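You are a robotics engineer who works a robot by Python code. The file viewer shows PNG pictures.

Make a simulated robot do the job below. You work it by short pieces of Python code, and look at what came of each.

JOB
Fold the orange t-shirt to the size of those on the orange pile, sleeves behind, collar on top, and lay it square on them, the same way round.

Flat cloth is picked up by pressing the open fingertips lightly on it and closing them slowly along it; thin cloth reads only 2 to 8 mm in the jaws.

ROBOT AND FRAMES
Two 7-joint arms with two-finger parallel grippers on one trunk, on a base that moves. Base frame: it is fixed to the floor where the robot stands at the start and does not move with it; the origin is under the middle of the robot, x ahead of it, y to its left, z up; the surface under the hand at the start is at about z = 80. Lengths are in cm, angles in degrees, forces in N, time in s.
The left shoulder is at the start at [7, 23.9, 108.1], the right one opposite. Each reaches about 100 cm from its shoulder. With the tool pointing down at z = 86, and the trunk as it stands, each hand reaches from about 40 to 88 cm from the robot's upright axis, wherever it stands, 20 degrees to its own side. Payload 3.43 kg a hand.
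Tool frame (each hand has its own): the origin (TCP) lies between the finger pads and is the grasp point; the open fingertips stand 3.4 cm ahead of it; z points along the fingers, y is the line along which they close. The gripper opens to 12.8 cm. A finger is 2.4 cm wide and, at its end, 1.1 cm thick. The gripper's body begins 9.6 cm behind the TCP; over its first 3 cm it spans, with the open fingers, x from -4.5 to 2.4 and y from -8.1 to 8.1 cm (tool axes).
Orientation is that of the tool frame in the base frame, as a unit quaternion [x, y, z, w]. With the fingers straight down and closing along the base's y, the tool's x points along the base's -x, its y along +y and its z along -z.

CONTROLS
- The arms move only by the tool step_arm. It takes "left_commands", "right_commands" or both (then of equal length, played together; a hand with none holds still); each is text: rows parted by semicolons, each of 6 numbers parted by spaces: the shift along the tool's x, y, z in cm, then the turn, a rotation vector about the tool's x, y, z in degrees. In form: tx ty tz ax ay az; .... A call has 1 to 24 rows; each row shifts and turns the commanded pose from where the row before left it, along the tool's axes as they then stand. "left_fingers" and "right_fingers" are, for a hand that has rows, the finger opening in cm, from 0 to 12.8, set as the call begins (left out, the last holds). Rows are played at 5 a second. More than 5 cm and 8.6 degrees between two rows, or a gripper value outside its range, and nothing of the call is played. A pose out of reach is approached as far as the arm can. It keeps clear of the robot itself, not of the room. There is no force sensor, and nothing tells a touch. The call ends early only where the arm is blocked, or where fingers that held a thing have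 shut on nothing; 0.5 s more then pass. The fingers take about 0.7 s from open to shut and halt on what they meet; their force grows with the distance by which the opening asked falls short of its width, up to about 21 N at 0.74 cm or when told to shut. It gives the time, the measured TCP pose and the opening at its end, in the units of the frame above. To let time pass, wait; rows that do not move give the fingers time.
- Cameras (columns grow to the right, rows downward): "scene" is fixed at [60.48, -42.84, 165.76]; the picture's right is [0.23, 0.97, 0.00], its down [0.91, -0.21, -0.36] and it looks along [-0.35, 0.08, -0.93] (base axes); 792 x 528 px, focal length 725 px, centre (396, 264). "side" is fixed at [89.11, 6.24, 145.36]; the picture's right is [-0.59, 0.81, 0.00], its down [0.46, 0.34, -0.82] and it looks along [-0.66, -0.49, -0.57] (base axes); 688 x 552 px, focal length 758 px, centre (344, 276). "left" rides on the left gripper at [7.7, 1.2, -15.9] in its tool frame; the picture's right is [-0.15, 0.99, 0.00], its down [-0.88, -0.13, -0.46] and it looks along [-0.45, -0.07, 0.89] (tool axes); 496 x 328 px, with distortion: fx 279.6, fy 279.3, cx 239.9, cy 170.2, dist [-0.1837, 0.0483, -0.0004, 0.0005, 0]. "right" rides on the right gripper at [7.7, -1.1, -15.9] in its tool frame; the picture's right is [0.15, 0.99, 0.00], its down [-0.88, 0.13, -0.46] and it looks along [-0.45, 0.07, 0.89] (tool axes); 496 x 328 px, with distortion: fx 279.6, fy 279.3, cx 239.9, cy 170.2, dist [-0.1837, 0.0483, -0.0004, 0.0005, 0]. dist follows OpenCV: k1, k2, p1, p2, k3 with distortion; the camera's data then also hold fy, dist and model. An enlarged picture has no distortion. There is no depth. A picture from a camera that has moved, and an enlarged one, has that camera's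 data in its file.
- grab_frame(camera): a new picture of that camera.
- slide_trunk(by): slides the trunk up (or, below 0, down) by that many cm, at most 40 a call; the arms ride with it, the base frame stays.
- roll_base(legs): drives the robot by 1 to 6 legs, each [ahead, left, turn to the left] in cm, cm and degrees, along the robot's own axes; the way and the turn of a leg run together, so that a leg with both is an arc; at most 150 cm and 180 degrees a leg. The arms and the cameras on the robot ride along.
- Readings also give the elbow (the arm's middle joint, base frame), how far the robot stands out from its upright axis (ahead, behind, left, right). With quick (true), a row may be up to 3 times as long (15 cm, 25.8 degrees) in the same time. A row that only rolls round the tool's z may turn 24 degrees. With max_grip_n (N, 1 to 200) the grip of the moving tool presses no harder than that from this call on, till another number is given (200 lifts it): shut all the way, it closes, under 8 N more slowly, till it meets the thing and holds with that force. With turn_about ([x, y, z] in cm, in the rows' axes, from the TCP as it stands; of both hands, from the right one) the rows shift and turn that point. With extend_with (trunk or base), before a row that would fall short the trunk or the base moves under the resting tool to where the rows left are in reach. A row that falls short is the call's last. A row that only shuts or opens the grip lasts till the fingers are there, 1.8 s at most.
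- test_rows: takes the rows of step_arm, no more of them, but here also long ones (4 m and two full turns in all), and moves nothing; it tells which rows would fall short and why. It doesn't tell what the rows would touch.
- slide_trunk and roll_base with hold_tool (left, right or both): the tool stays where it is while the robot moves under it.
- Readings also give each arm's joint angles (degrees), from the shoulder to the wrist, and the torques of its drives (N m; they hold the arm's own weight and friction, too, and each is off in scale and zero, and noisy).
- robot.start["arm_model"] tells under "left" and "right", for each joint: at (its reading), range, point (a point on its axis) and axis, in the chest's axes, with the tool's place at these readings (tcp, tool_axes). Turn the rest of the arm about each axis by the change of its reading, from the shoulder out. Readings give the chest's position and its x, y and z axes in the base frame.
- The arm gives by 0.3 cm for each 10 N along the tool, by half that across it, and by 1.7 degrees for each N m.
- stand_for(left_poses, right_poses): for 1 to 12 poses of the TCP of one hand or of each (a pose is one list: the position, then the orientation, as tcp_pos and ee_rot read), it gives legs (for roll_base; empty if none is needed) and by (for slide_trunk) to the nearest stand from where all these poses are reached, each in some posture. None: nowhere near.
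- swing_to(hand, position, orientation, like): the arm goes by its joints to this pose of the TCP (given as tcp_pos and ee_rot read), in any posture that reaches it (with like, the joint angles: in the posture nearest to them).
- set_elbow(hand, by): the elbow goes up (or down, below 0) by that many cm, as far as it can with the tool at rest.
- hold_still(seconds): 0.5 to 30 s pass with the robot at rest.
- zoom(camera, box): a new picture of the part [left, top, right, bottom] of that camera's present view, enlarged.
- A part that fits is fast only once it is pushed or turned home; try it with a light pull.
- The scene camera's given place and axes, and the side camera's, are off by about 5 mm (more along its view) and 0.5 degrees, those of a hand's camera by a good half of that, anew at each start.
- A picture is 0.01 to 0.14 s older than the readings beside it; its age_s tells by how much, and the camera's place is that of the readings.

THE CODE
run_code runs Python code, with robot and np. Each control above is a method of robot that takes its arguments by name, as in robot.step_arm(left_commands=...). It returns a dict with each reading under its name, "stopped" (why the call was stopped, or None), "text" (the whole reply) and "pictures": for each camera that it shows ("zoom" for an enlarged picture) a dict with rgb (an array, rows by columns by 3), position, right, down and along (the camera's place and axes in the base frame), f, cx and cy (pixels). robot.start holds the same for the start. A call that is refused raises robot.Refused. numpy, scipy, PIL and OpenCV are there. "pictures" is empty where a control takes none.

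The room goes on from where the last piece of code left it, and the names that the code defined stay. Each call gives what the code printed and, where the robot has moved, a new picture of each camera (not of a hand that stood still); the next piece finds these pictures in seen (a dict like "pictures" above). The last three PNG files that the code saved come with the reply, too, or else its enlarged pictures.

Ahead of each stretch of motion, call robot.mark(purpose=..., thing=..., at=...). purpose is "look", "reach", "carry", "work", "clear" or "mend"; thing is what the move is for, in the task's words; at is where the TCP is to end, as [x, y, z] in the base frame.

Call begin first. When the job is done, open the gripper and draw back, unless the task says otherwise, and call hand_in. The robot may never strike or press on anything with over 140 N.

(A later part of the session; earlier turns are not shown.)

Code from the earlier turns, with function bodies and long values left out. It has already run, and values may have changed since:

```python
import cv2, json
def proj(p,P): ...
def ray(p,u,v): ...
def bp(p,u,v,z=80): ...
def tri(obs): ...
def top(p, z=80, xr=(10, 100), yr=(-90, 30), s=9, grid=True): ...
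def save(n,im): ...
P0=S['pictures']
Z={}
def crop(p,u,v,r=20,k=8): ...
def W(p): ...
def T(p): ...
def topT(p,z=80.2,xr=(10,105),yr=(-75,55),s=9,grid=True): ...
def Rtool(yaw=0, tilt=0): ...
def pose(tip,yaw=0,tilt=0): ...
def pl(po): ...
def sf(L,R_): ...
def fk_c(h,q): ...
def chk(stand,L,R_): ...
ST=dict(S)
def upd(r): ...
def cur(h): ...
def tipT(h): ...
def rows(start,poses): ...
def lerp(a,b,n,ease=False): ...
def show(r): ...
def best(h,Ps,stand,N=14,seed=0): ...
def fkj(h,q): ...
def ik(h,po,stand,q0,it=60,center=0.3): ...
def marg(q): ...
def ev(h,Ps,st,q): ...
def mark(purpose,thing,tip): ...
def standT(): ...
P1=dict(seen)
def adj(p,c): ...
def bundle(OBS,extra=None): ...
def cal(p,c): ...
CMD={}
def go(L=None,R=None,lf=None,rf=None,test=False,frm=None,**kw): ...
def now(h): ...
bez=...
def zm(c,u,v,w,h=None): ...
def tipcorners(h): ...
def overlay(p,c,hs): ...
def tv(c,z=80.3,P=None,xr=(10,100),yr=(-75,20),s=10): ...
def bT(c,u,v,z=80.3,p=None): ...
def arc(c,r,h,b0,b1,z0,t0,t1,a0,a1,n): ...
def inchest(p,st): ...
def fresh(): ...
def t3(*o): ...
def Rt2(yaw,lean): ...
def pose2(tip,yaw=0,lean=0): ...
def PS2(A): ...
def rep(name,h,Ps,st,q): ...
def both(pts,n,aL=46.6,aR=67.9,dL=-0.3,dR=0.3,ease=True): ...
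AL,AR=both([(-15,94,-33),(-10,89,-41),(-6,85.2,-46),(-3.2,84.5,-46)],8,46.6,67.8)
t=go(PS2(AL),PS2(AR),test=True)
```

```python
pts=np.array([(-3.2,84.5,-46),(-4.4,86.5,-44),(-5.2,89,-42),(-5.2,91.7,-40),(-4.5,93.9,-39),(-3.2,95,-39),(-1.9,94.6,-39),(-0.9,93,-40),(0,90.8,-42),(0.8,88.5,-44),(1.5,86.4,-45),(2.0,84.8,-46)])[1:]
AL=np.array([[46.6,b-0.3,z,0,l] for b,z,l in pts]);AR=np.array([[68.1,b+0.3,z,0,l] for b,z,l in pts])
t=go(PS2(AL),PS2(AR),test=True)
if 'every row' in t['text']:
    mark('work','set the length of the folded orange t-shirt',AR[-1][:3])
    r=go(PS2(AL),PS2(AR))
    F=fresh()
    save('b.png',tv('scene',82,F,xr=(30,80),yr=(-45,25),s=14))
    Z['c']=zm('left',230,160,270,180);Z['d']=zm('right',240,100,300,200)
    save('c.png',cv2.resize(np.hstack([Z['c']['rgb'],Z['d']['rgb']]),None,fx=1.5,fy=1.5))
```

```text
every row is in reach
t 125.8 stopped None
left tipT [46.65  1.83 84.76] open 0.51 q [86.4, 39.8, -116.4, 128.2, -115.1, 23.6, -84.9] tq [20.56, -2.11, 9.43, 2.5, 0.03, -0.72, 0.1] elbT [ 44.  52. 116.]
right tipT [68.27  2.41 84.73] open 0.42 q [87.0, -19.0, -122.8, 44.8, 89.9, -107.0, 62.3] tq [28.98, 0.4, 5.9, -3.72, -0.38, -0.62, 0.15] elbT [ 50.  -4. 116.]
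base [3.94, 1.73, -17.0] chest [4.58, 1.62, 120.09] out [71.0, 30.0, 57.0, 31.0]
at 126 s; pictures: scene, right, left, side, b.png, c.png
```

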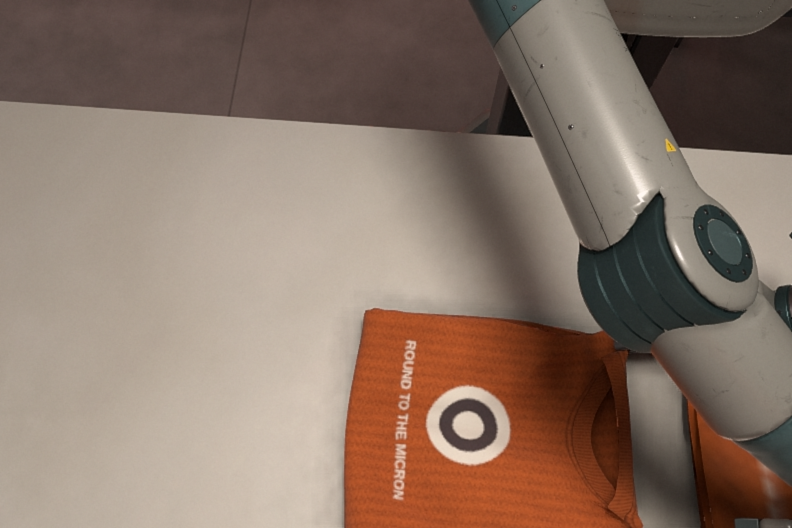

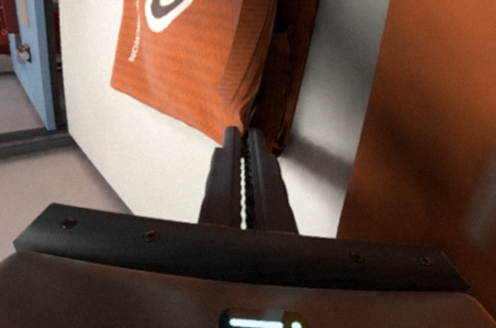

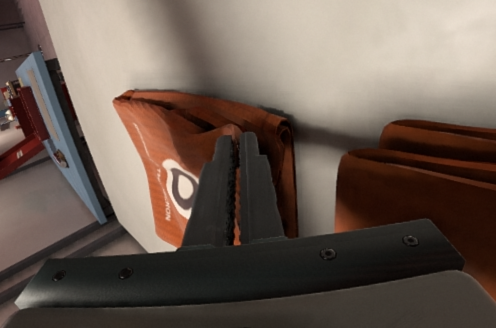

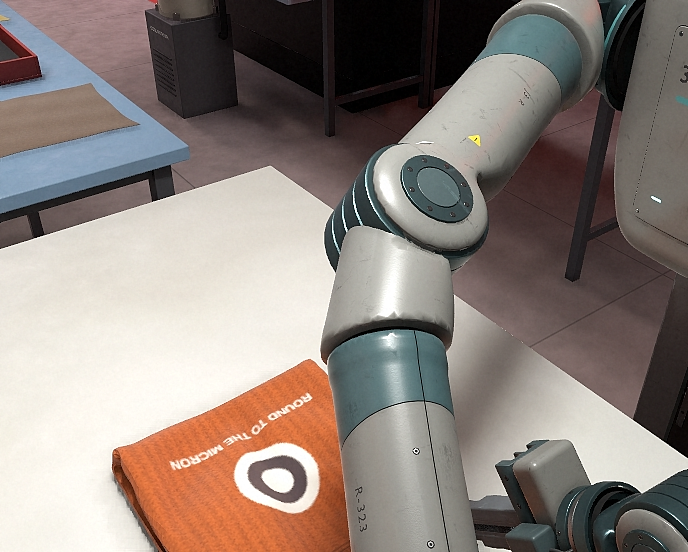

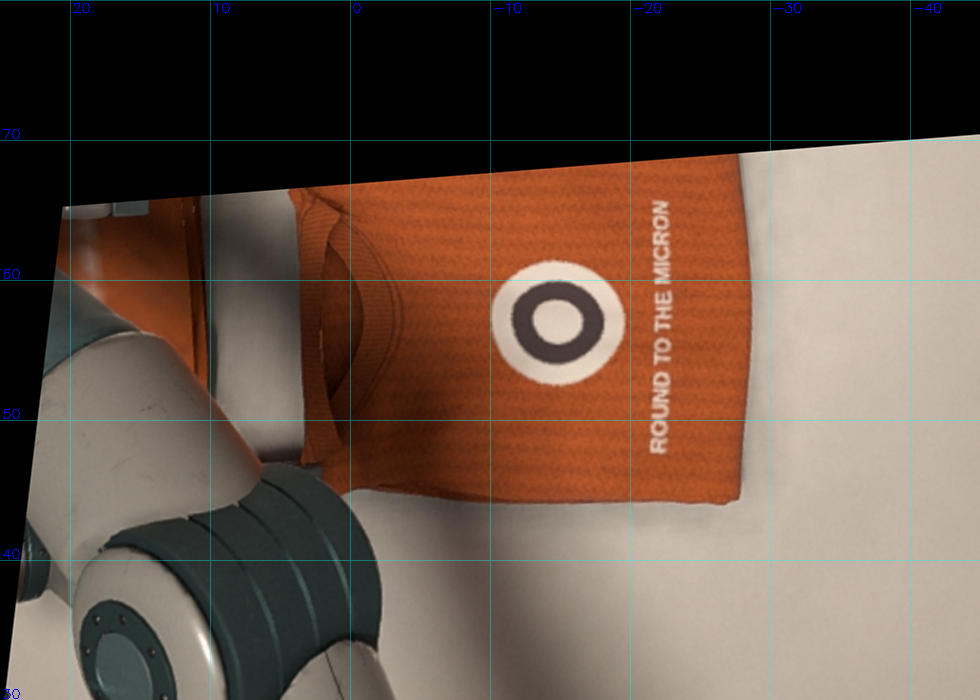

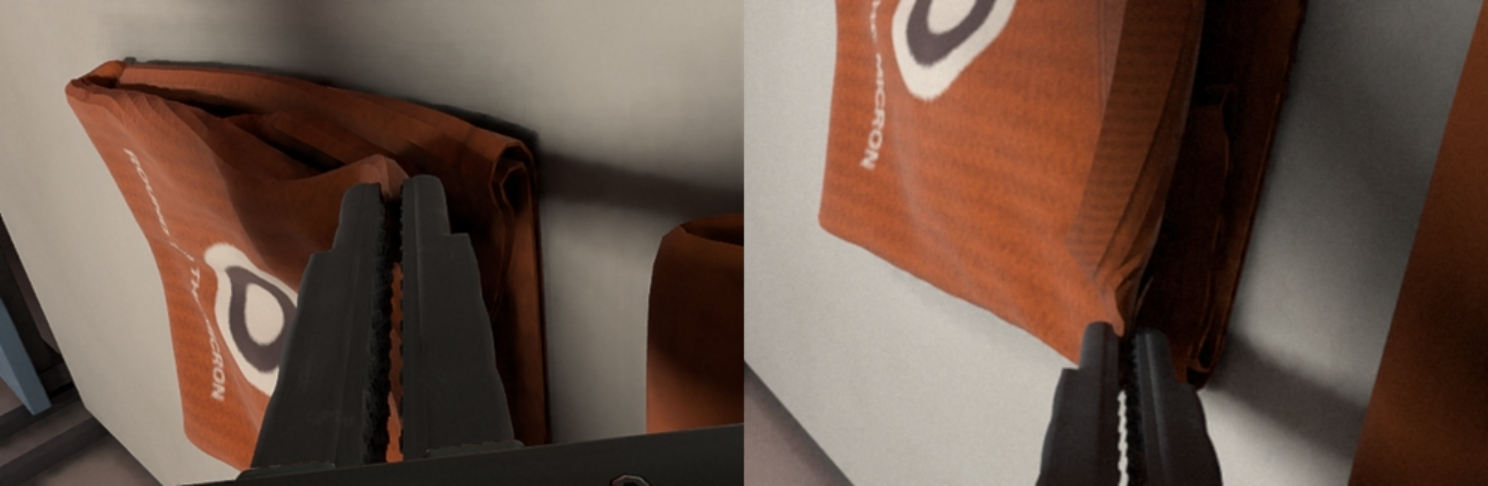

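```python
AL,AR=both([(2.0,84.8,-46),(5.5,86.0,-38),(6.5,89,-24),(5,93,-9)],8,46.6,68.1)
AL=np.vstack([[[46.6,1.7,84.6,0,-46]],AL]);AR=np.vstack([[[68.1,2.3,84.6,0,-46]],AR])
t=go(PS2(AL),PS2(AR),test=True)
if 'every row' in t['text']:
    mark('clear','shoulders of the folded orange t-shirt',AR[-1][:3])
    r=go(PS2(AL),PS2(AR),2.6,2.6)
    F=fresh()
    save('b.png',tv('scene',82,F,xr=(30,80),yr=(-45,25),s=14))
    Z['c']=zm('left',220,160,300,200);Z['d']=zm('right',220,100,300,200)
    save('c.png',cv2.resize(np.hstack([Z['c']['rgb'],Z['d']['rgb']]),None,fx=1.5,fy=1.5))
```

```text
every row is in reach
t 132.4 stopped None
left tipT [46.64  4.83 92.97] open 2.61 q [112.3, 20.3, -116.2, 128.1, -85.8, 54.3, -78.0] tq [21.69, -2.38, 9.37, -1.43, 0.0, -0.08, 0.11] elbT [ 48.  39. 135.]
right tipT [68.23  5.41 92.96] open 2.61 q [97.6, 4.2, -103.1, 75.3, 97.3, -88.6, 70.4] tq [29.0, 1.61, 9.69, -2.46, 0.09, -0.31, 0.14] elbT [ 53. -21. 125.]
base [3.94, 1.73, -17.0] chest [4.61, 1.53, 120.25] out [70.0, 30.0, 44.0, 31.0]
at 132 s; pictures: scene, right, left, side, b.png, c.png
```

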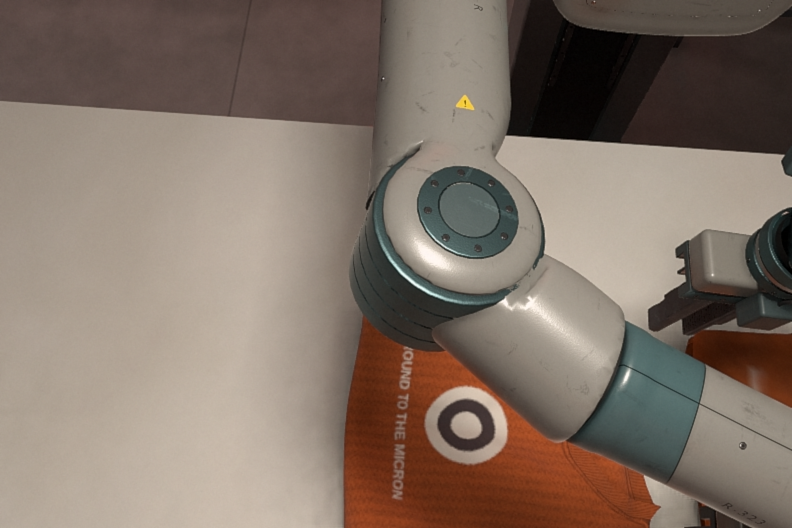

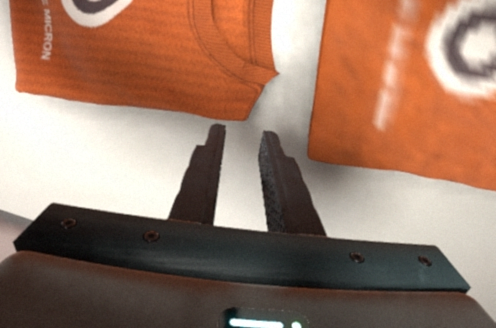

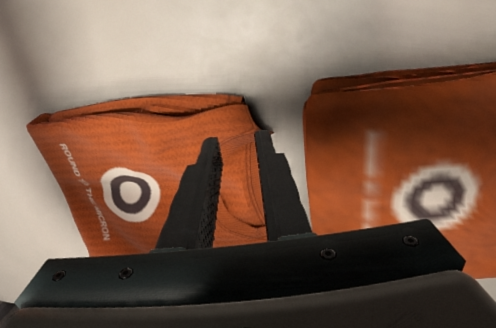

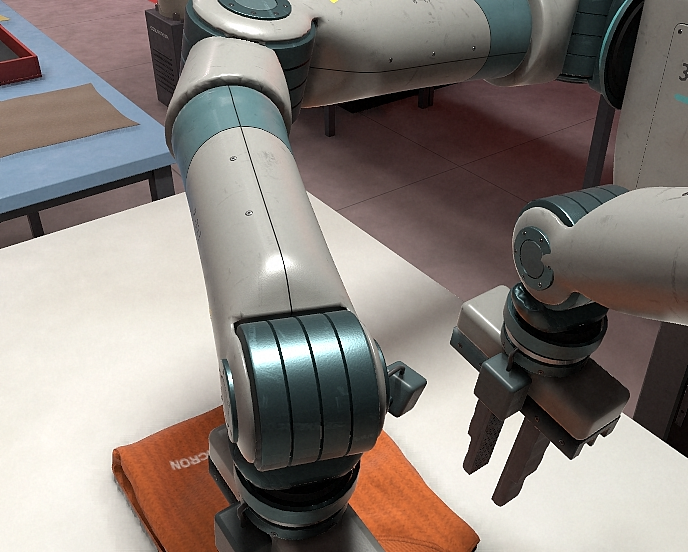

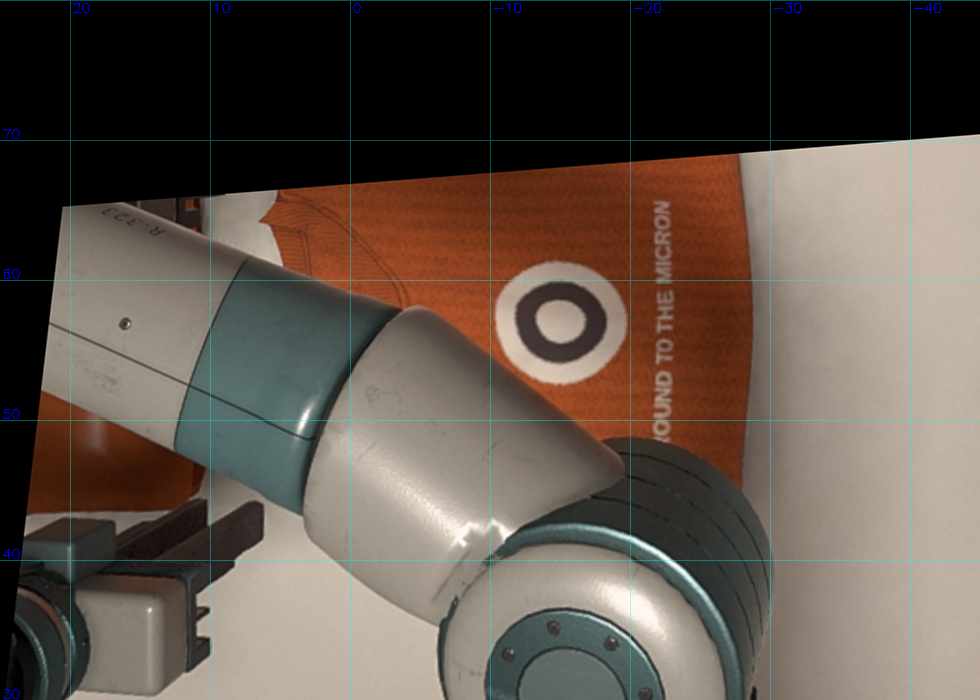

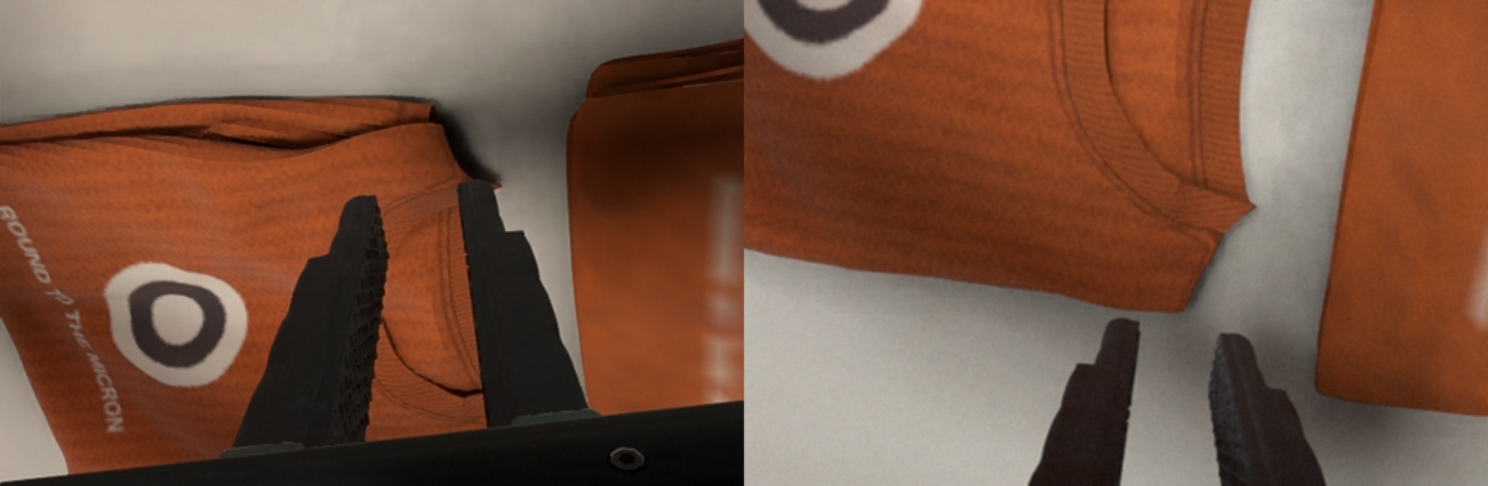

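```python
P5=dict(seen)
Z['b']=zm('side',450,520,80,64);Z['e']=zm('left',240,125,90,60);Z['f']=zm('right',255,95,105,70)
save('a.png',Z['b']['rgb']);save('b.png',cv2.resize(np.hstack([Z['e']['rgb'],Z['f']['rgb']]),None,fx=1.5,fy=1.5))
save('c.png',np.hstack([tv('left',82,xr=(38,78),yr=(-35,20),s=12),tv('right',82,xr=(38,78),yr=(-35,20),s=12)]))
print('far tip',t3((seen['scene'],'scene',663,514),(seen['right'],'right',279,74)))
```

```text
far tip (array([64.6 ,  7.15, 80.58]), [[np.float64(-1.8), np.float64(-3.2)], [np.float64(0.9), np.float64(3.2)]])
at 132 s; pictures: a.png, b.png, c.png
```

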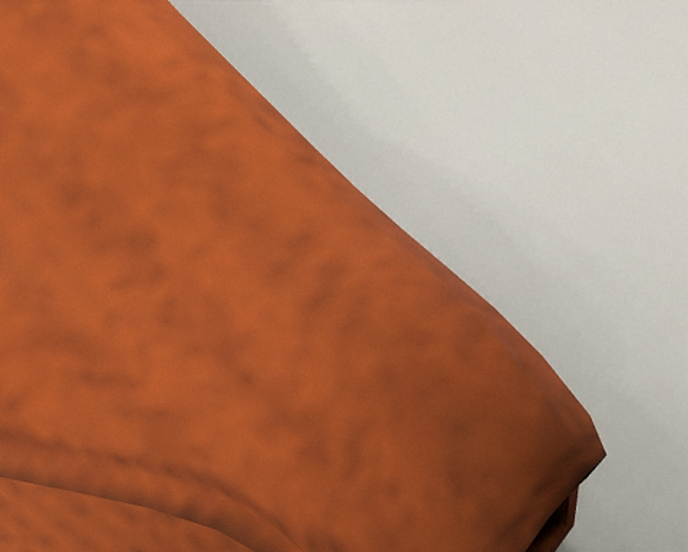

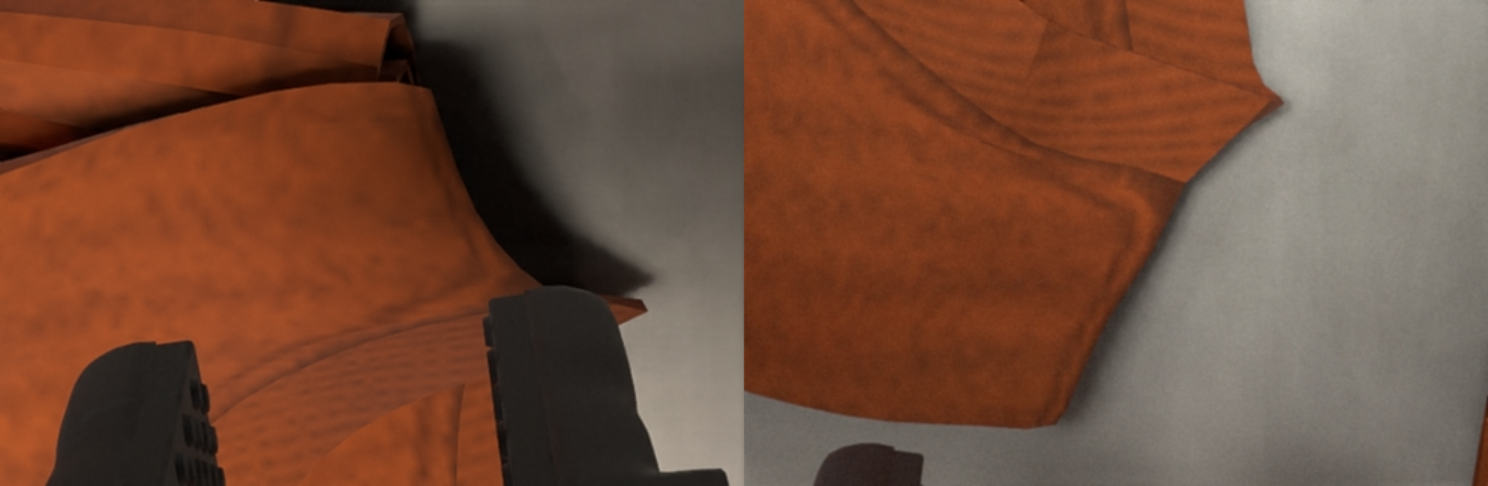

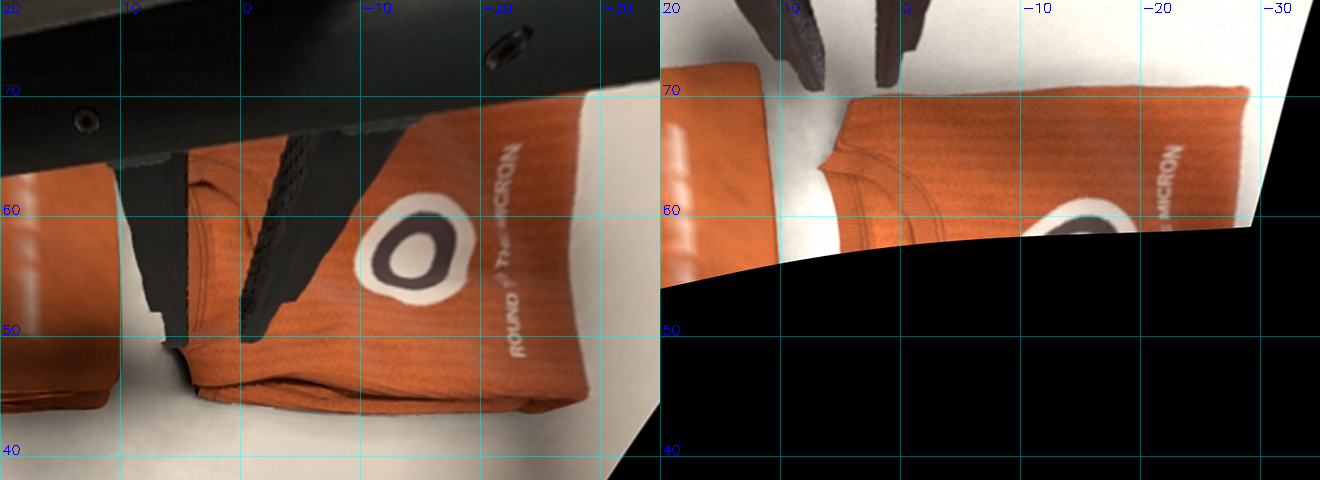

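```python
print('table left end',[bT('left',u,v,80,P0['left']) for u,v in((457,219),(495,166))],[bT('left',u,v,80,Z['lp']) for u,v in((420,288),(495,200))])
print('base plate',[T(bp(cal(P1['scene'],'scene'),u,v,z)).round(0) for z in(15,25) for u,v in((360,72),(594,88),(357,124),(596,140))])
qL=np.array(ST['left_joint angles']);qR=np.array(ST['right_joint angles'])
way=[(2,81,-8),(5,95,-8),(20,97,-10),(34,92,-10),(39,87.5,-10),(43,90,-10),(40,100,0)]
res=[]
for hd in(10,20,30):
  for a0 in(0,3,6,10):
    for b0 in(3,8,13,18):
        st=(a0,b0,hd,120)
        oL=ev('left',[pose2((46.7,b,z),0,l) for b,z,l in way],st,qL);oR=ev('right',[pose2((67.9,b,z),0,l) for b,z,l in way],st,qR)
        e=max(x[1] for x in oL+oR)
        if e<0.2: res.append((int(min(marg(x[0]) for x in oL+oR)),st,[int(marg(x[0])) for x in oL],[int(marg(x[0])) for x in oR]))
for x in sorted(res,reverse=True)[:16]: print(x)
```

```text
table left end [array([74.24, 67.46, 80.  ]), array([59.7 , 69.29, 80.  ])] [array([72.74, 67.1 , 80.  ]), array([54.99, 69.08, 80.  ])]
base plate [array([-38., -40.,  15.]), array([-38.,  18.,  15.]), array([-23., -39.,  15.]), array([-24.,  19.,  15.]), array([-31., -38.,  25.]), array([-31.,  16.,  25.]), array([-17., -38.,  25.]), array([-17.,  16.,  25.])]
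(14, (10, 3, 30, 120), [14, 18, 20, 22, 26, 29, 24], [26, 25, 26, 25, 21, 14, 27])
(10, (6, 3, 30, 120), [13, 17, 27, 30, 33, 29, 30], [30, 25, 25, 24, 20, 10, 25])
(9, (10, 13, 20, 120), [9, 13, 16, 12, 13, 14, 13], [27, 25, 26, 27, 22, 16, 28])
(9, (6, 13, 20, 120), [9, 13, 23, 19, 20, 21, 20], [31, 25, 25, 25, 21, 15, 27])
(9, (3, 13, 20, 120), [9, 13, 28, 25, 26, 27, 26], [31, 25, 25, 24, 20, 12, 26])
(8, (6, 18, 10, 120), [12, 16, 19, 12, 12, 12, 13], [31, 26, 26, 22, 14, 8, 20])
(7, (10, 8, 30, 120), [7, 11, 21, 21, 23, 25, 22], [23, 22, 26, 26, 26, 23, 28])
(7, (10, 8, 20, 120), [15, 19, 14, 13, 15, 17, 14], [30, 26, 26, 22, 14, 7, 21])
(7, (6, 8, 30, 120), [7, 10, 29, 28, 30, 32, 29], [30, 23, 25, 25, 25, 22, 27])
(7, (0, 13, 20, 120), [8, 12, 33, 30, 32, 33, 31], [31, 25, 24, 23, 17, 7, 24])
(6, (3, 8, 30, 120), [6, 10, 30, 34, 36, 34, 31], [31, 23, 24, 24, 24, 20, 26])
(5, (10, 18, 10, 120), [11, 15, 13, 5, 5, 5, 6], [31, 26, 27, 23, 16, 10, 22])
(5, (0, 8, 30, 120), [5, 8, 28, 37, 37, 31, 30], [31, 23, 23, 23, 23, 16, 25])
(4, (3, 18, 10, 120), [12, 16, 24, 17, 17, 17, 18], [31, 26, 25, 21, 12, 4, 19])
(3, (10, 18, 20, 120), [3, 6, 20, 12, 13, 13, 13], [25, 23, 26, 27, 28, 24, 30])
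(3, (6, 18, 20, 120), [3, 6, 26, 19, 20, 20, 20], [31, 24, 25, 26, 27, 23, 28])
at 132 s; pictures: none, as the robot has not moved
```

```python
AL=bez([[46.6,4.7,93,0,-9],[46.9,2.0,90,0,-8],[46.9,1.8,84.3,0,-8]],6)
AR=bez([[68.1,5.3,93,0,-9],[68.0,2.2,90,0,-8],[68.0,2.0,84.3,0,-8]],6)
t=go(PS2(AL),PS2(AR),test=True)
if 'every row' in t['text']:
    mark('reach','collar-end corners of the folded orange t-shirt',AR[-1][:3])
    r=go(PS2(AL),PS2(AR),7.0,7.0)
    Z['c']=zm('left',240,125,210,140);Z['d']=zm('right',240,115,210,140)
    def ov3(p,c,zs):
        im=p['rgb'].copy();q=cal(p,c)
        for z,col in zip(zs,((0,255,255),(255,255,0))):
            C=np.array(tipcorners(c));C[:,2]=z;uv=proj(q,C)-.5
            for k in(0,4): cv2.polylines(im,[np.round(uv[k:k+4]).astype(np.int32)],True,col,1)
        return im
    save('c.png',cv2.resize(np.hstack([ov3(Z['c'],'left',(80.2,82.3)),ov3(Z['d'],'right',(80.2,82.3))]),None,fx=1.5,fy=1.5))
```

```text
every row is in reach
t 134.4 stopped None
left tipT [46.95  1.82 84.24] open 6.99 q [103.6, 12.9, -121.2, 122.9, -97.2, 51.7, -71.4] tq [22.56, -1.65, 9.14, -0.3, -0.07, -0.09, 0.08] elbT [ 52.  34. 128.]
right tipT [68.11  2.01 84.23] open 7.05 q [91.0, 8.4, -106.2, 78.7, 91.1, -82.1, 71.1] tq [28.99, 0.57, 9.88, -1.79, -0.02, -0.24, 0.13] elbT [ 54. -24. 120.]
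base [3.94, 1.73, -17.0] chest [4.57, 1.46, 120.2] out [70.0, 30.0, 39.0, 35.0]
at 134 s; pictures: scene, right, left, side, c.png
```

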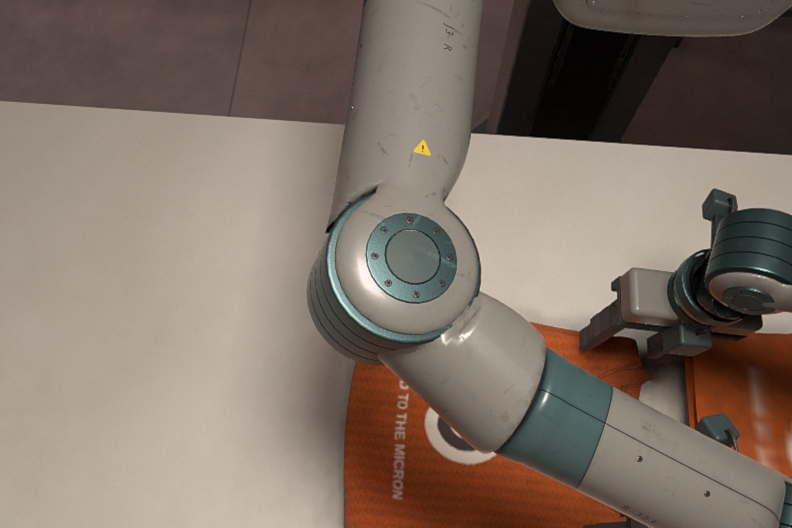

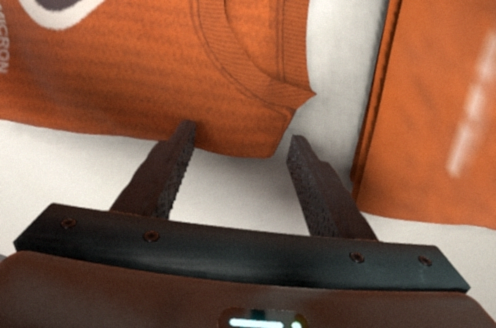

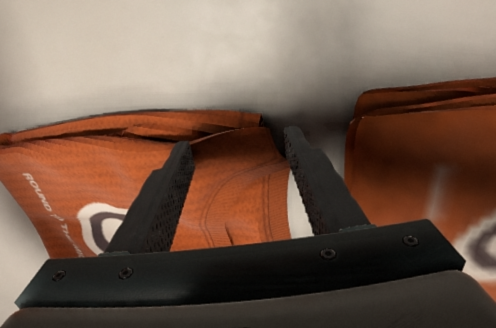

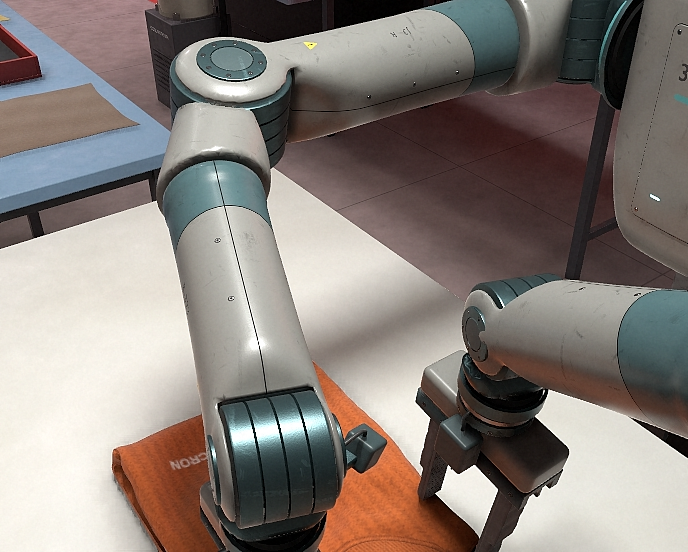

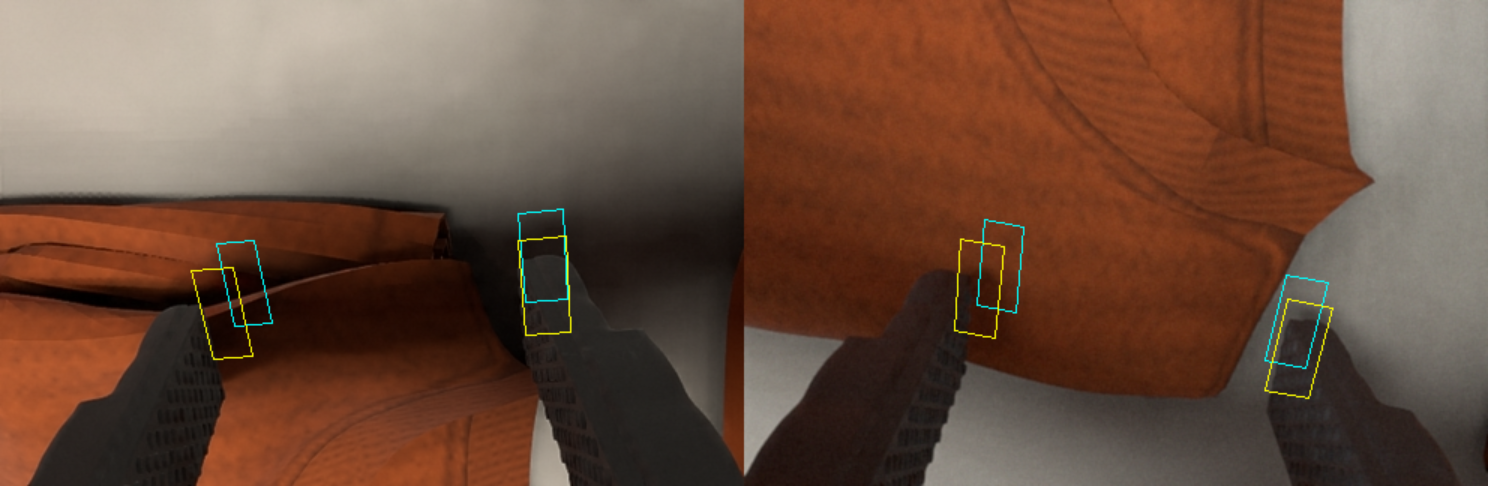

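```python
L=[pose2((47.2,1.85,z),0,-8) for z in(82.8,81.6,80.9,80.55)];R_=[pose2((67.9,2.0,z),0,-8) for z in(82.8,81.6,80.9,80.55)]
mark('reach','collar-end corners of the folded orange t-shirt',(67.9,2.0,80.55))
r=go(L,R_)
if not r['stopped']:
    mark('work','pinch all layers of the folded orange t-shirt',(67.9,2.0,80.55))
    r=go([CMD['left']]*3,[CMD['right']]*3,0,0,max_grip_n=7.8)
    Z['c']=zm('left',240,130,180,120);Z['d']=zm('right',240,115,180,120);Z['b']=zm('side',450,510,105,84)
    save('c.png',cv2.resize(np.hstack([Z['c']['rgb'],Z['d']['rgb']]),None,fx=1.5,fy=1.5));save('a.png',Z['b']['rgb'])
```

```text
t 135.5 stopped None
left tipT [47.22  1.8  80.69] open 6.99 q [99.6, 12.4, -123.2, 120.9, -101.9, 50.8, -70.6] tq [21.0, -1.04, 7.31, 0.2, -0.1, 0.19, 0.14] elbT [ 52.  34. 126.]
right tipT [68.04  2.02 80.66] open 7.05 q [88.4, 7.6, -108.1, 77.0, 89.4, -79.4, 70.9] tq [27.22, 0.79, 8.97, -1.4, 0.03, 0.11, 0.14] elbT [ 53. -23. 118.]
base [3.94, 1.72, -17.0] chest [4.52, 1.46, 120.22] out [70.0, 30.0, 39.0, 34.0]
t 142.0 stopped None
left tipT [47.26  1.76 80.87] open 2.31 q [100.1, 12.5, -123.3, 121.0, -101.6, 50.3, -71.0] tq [19.48, -1.21, 5.01, -0.1, 0.31, 0.7, 0.09] elbT [ 52.  34. 126.]
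right tipT [68.    1.99 80.7 ] open 1.86 q [88.2, 7.6, -107.6, 76.8, 89.4, -80.0, 70.7] tq [26.22, -0.03, 8.77, -1.15, 0.06, 0.32, 0.23] elbT [ 53. -23. 118.]
base [3.94, 1.73, -17.0] chest [4.45, 1.48, 120.1] out [70.0, 30.0, 39.0, 34.0]
at 142 s; pictures: scene, right, left, side, c.png, a.png
```

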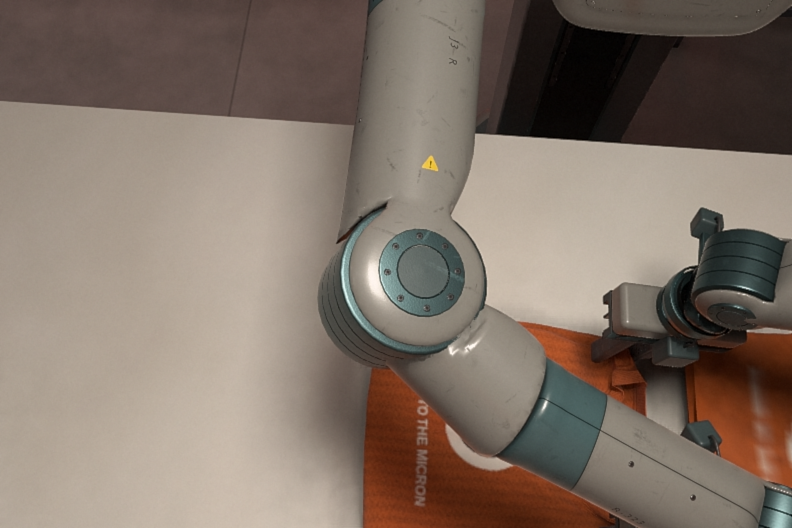

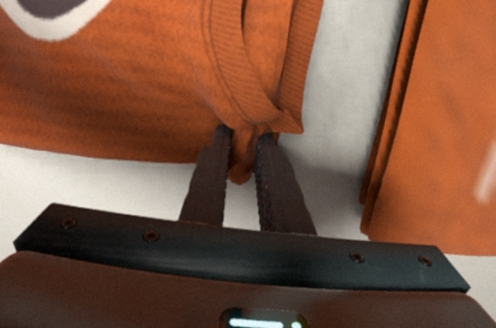

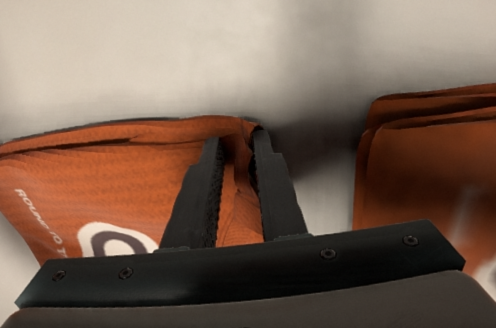

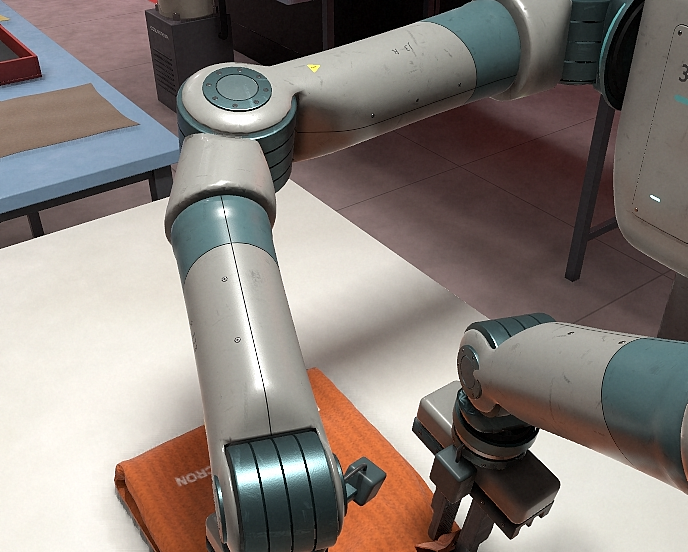

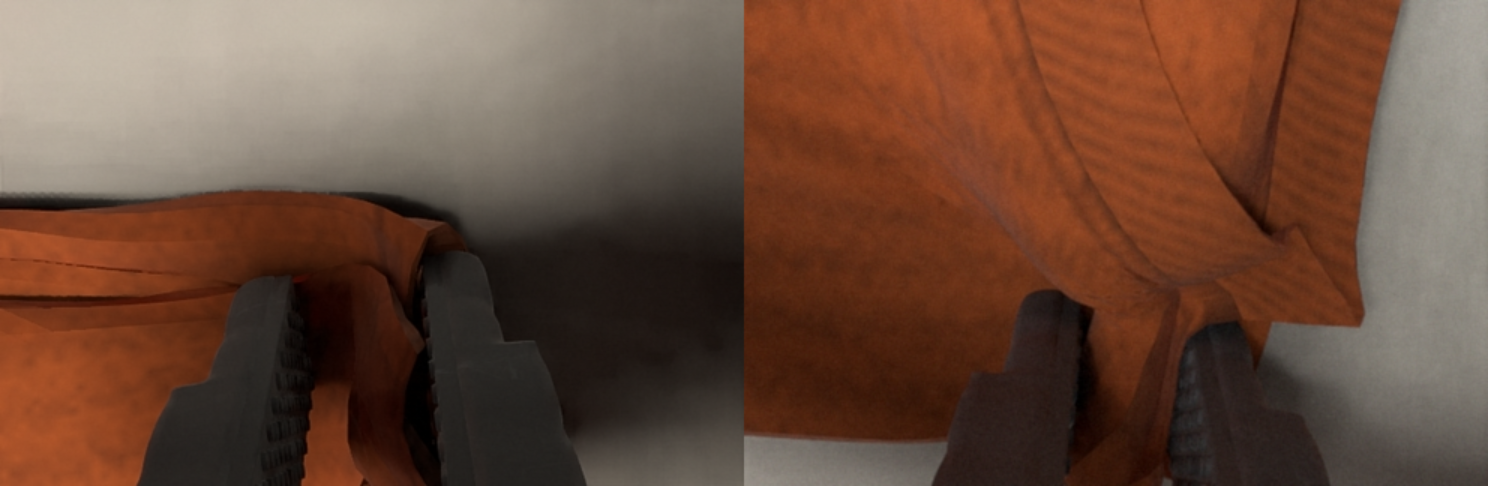

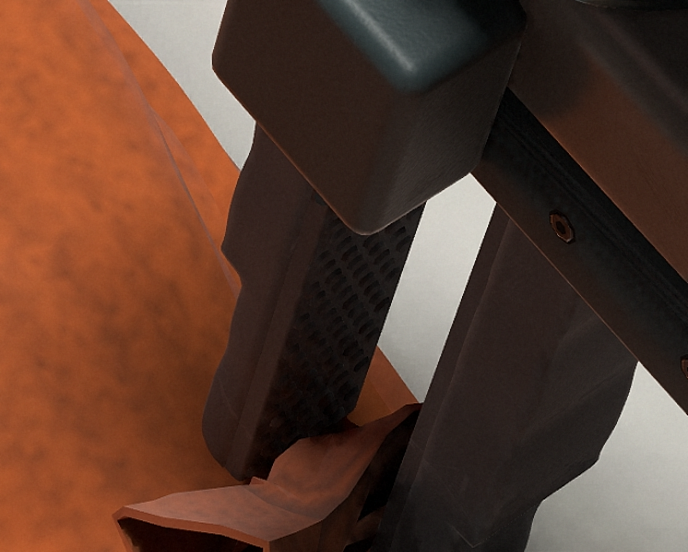

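```python
mark('work','pinch all layers of the folded orange t-shirt',(67.9,2.0,80.55))
r=go([CMD['left']]*2,[CMD['right']]*2,0,0,max_grip_n=20)
Z['c']=zm('left',240,130,150,100);Z['d']=zm('right',245,135,150,100);Z['b']=zm('scene',630,365,120,80)
save('c.png',cv2.resize(np.hstack([Z['c']['rgb'],Z['d']['rgb']]),None,fx=1.5,fy=1.5));save('a.png',Z['b']['rgb'])
```

```text
t 143.1 stopped None
left tipT [47.27  1.68 81.02] open 1.05 q [100.1, 12.4, -123.2, 121.1, -101.7, 50.5, -70.6] tq [18.22, -1.91, 4.39, 0.69, 0.49, 0.84, 0.11] elbT [ 52.  34. 126.]
right tipT [68.    1.99 80.76] open 1.23 q [88.2, 7.8, -107.5, 77.1, 89.1, -79.9, 70.8] tq [26.3, 0.76, 7.86, -0.96, 0.0, 0.42, 0.25] elbT [ 53. -23. 118.]
base [3.94, 1.73, -17.0] chest [4.42, 1.47, 120.1] out [70.0, 30.0, 38.0, 35.0]
at 143 s; pictures: scene, right, left, side, c.png, a.png
```

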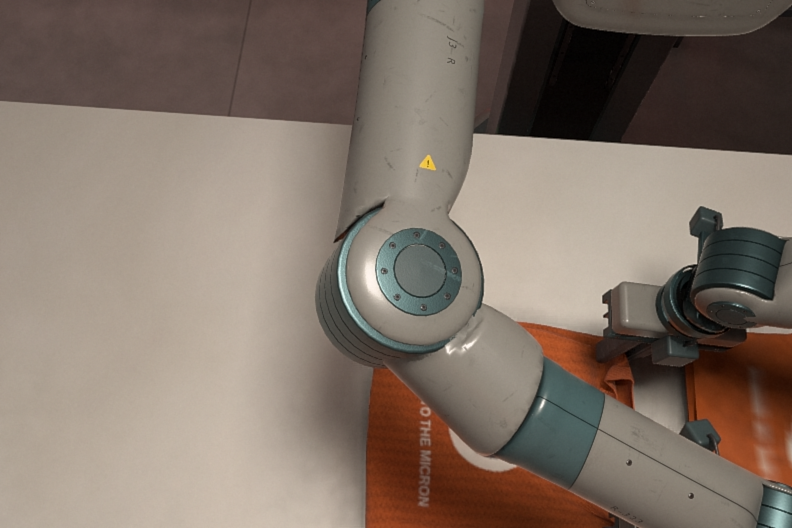

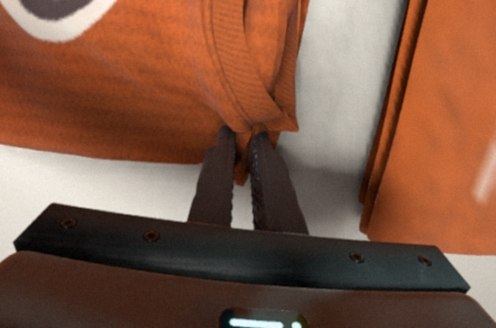

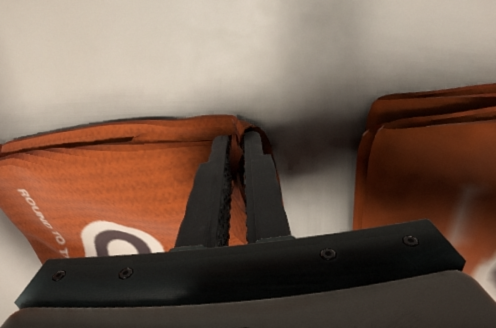

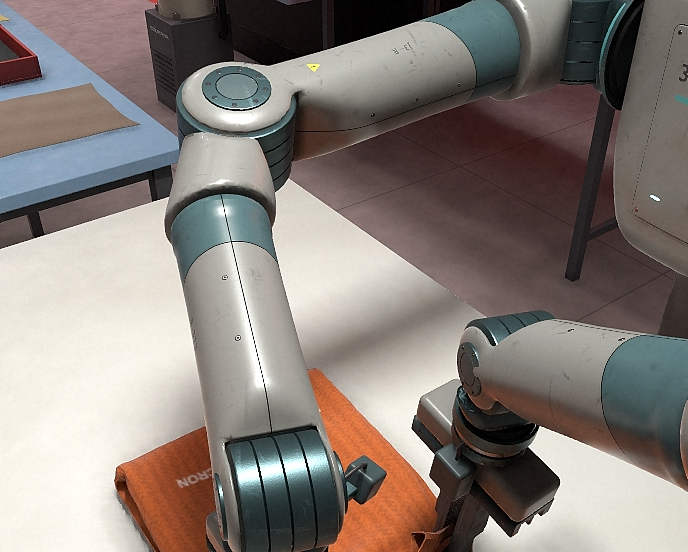

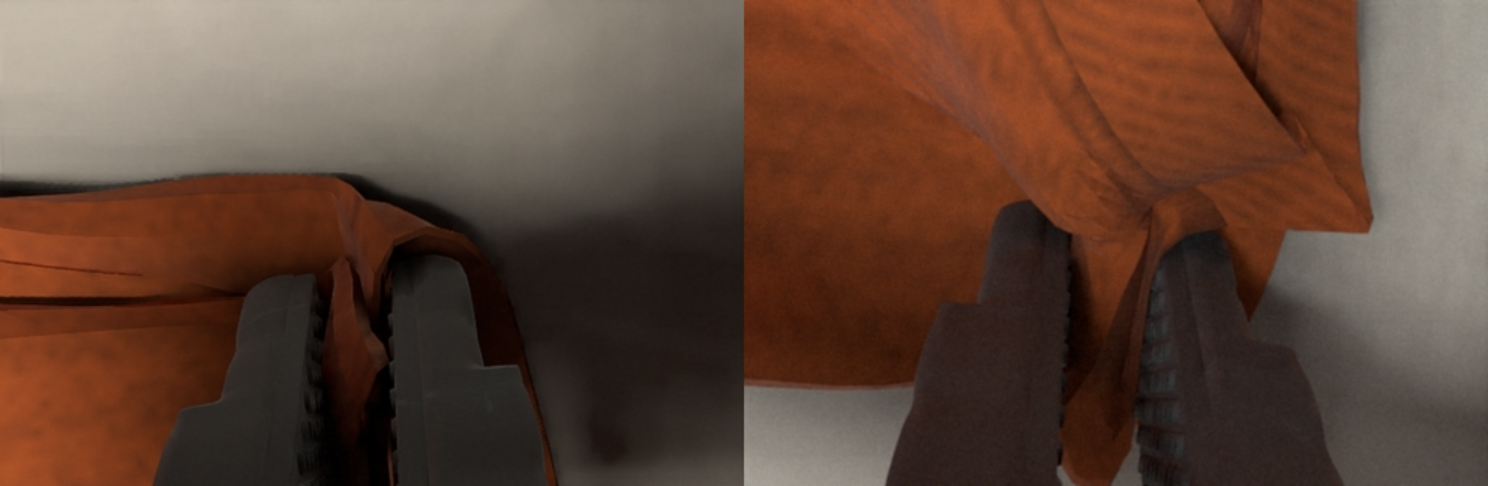

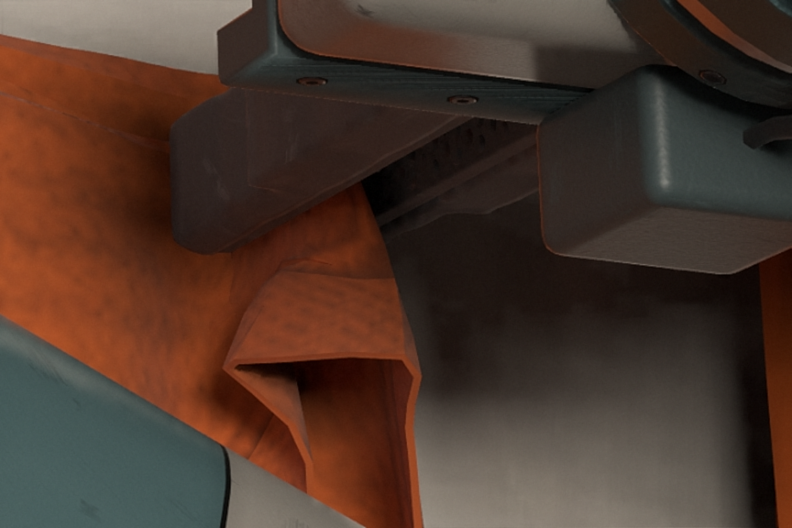

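```python
L=[pose2((47.2,b,z),0,-8) for b,z in((1.8,81.6),(1.6,83),(1.4,84.8),(1.4,86.8),(1.6,88.7))];R_=[pose2((67.9,b+.15,z),0,-8) for b,z in((1.8,81.6),(1.6,83),(1.4,84.8),(1.4,86.8),(1.6,88.7))]
mark('carry','folded orange t-shirt',(67.9,1.75,88.7))
r=go(L,R_)
Z['c']=zm('left',220,130,240,160);Z['d']=zm('right',225,125,240,160);Z['b']=zm('side',420,490,155,124)
save('c.png',cv2.resize(np.hstack([Z['c']['rgb'],Z['d']['rgb']]),None,fx=1.5,fy=1.5));save('a.png',Z['b']['rgb'])
```

```text
t 144.9 stopped None
left tipT [47.26  1.65 88.67] open 0.81 q [108.1, 14.0, -118.1, 123.5, -89.9, 53.2, -75.0] tq [22.64, -1.19, 9.4, -0.41, -0.04, -0.13, 0.13] elbT [ 51.  35. 132.]
right tipT [68.06  1.82 88.67] open 1.05 q [94.5, 9.3, -104.4, 80.3, 93.8, -85.0, 71.0] tq [29.77, 1.11, 10.04, -1.7, -0.22, -0.04, 0.24] elbT [ 53. -24. 123.]
base [3.94, 1.73, -17.0] chest [4.61, 1.44, 120.14] out [70.0, 30.0, 40.0, 35.0]
at 145 s; pictures: scene, right, left, side, c.png, a.png
```

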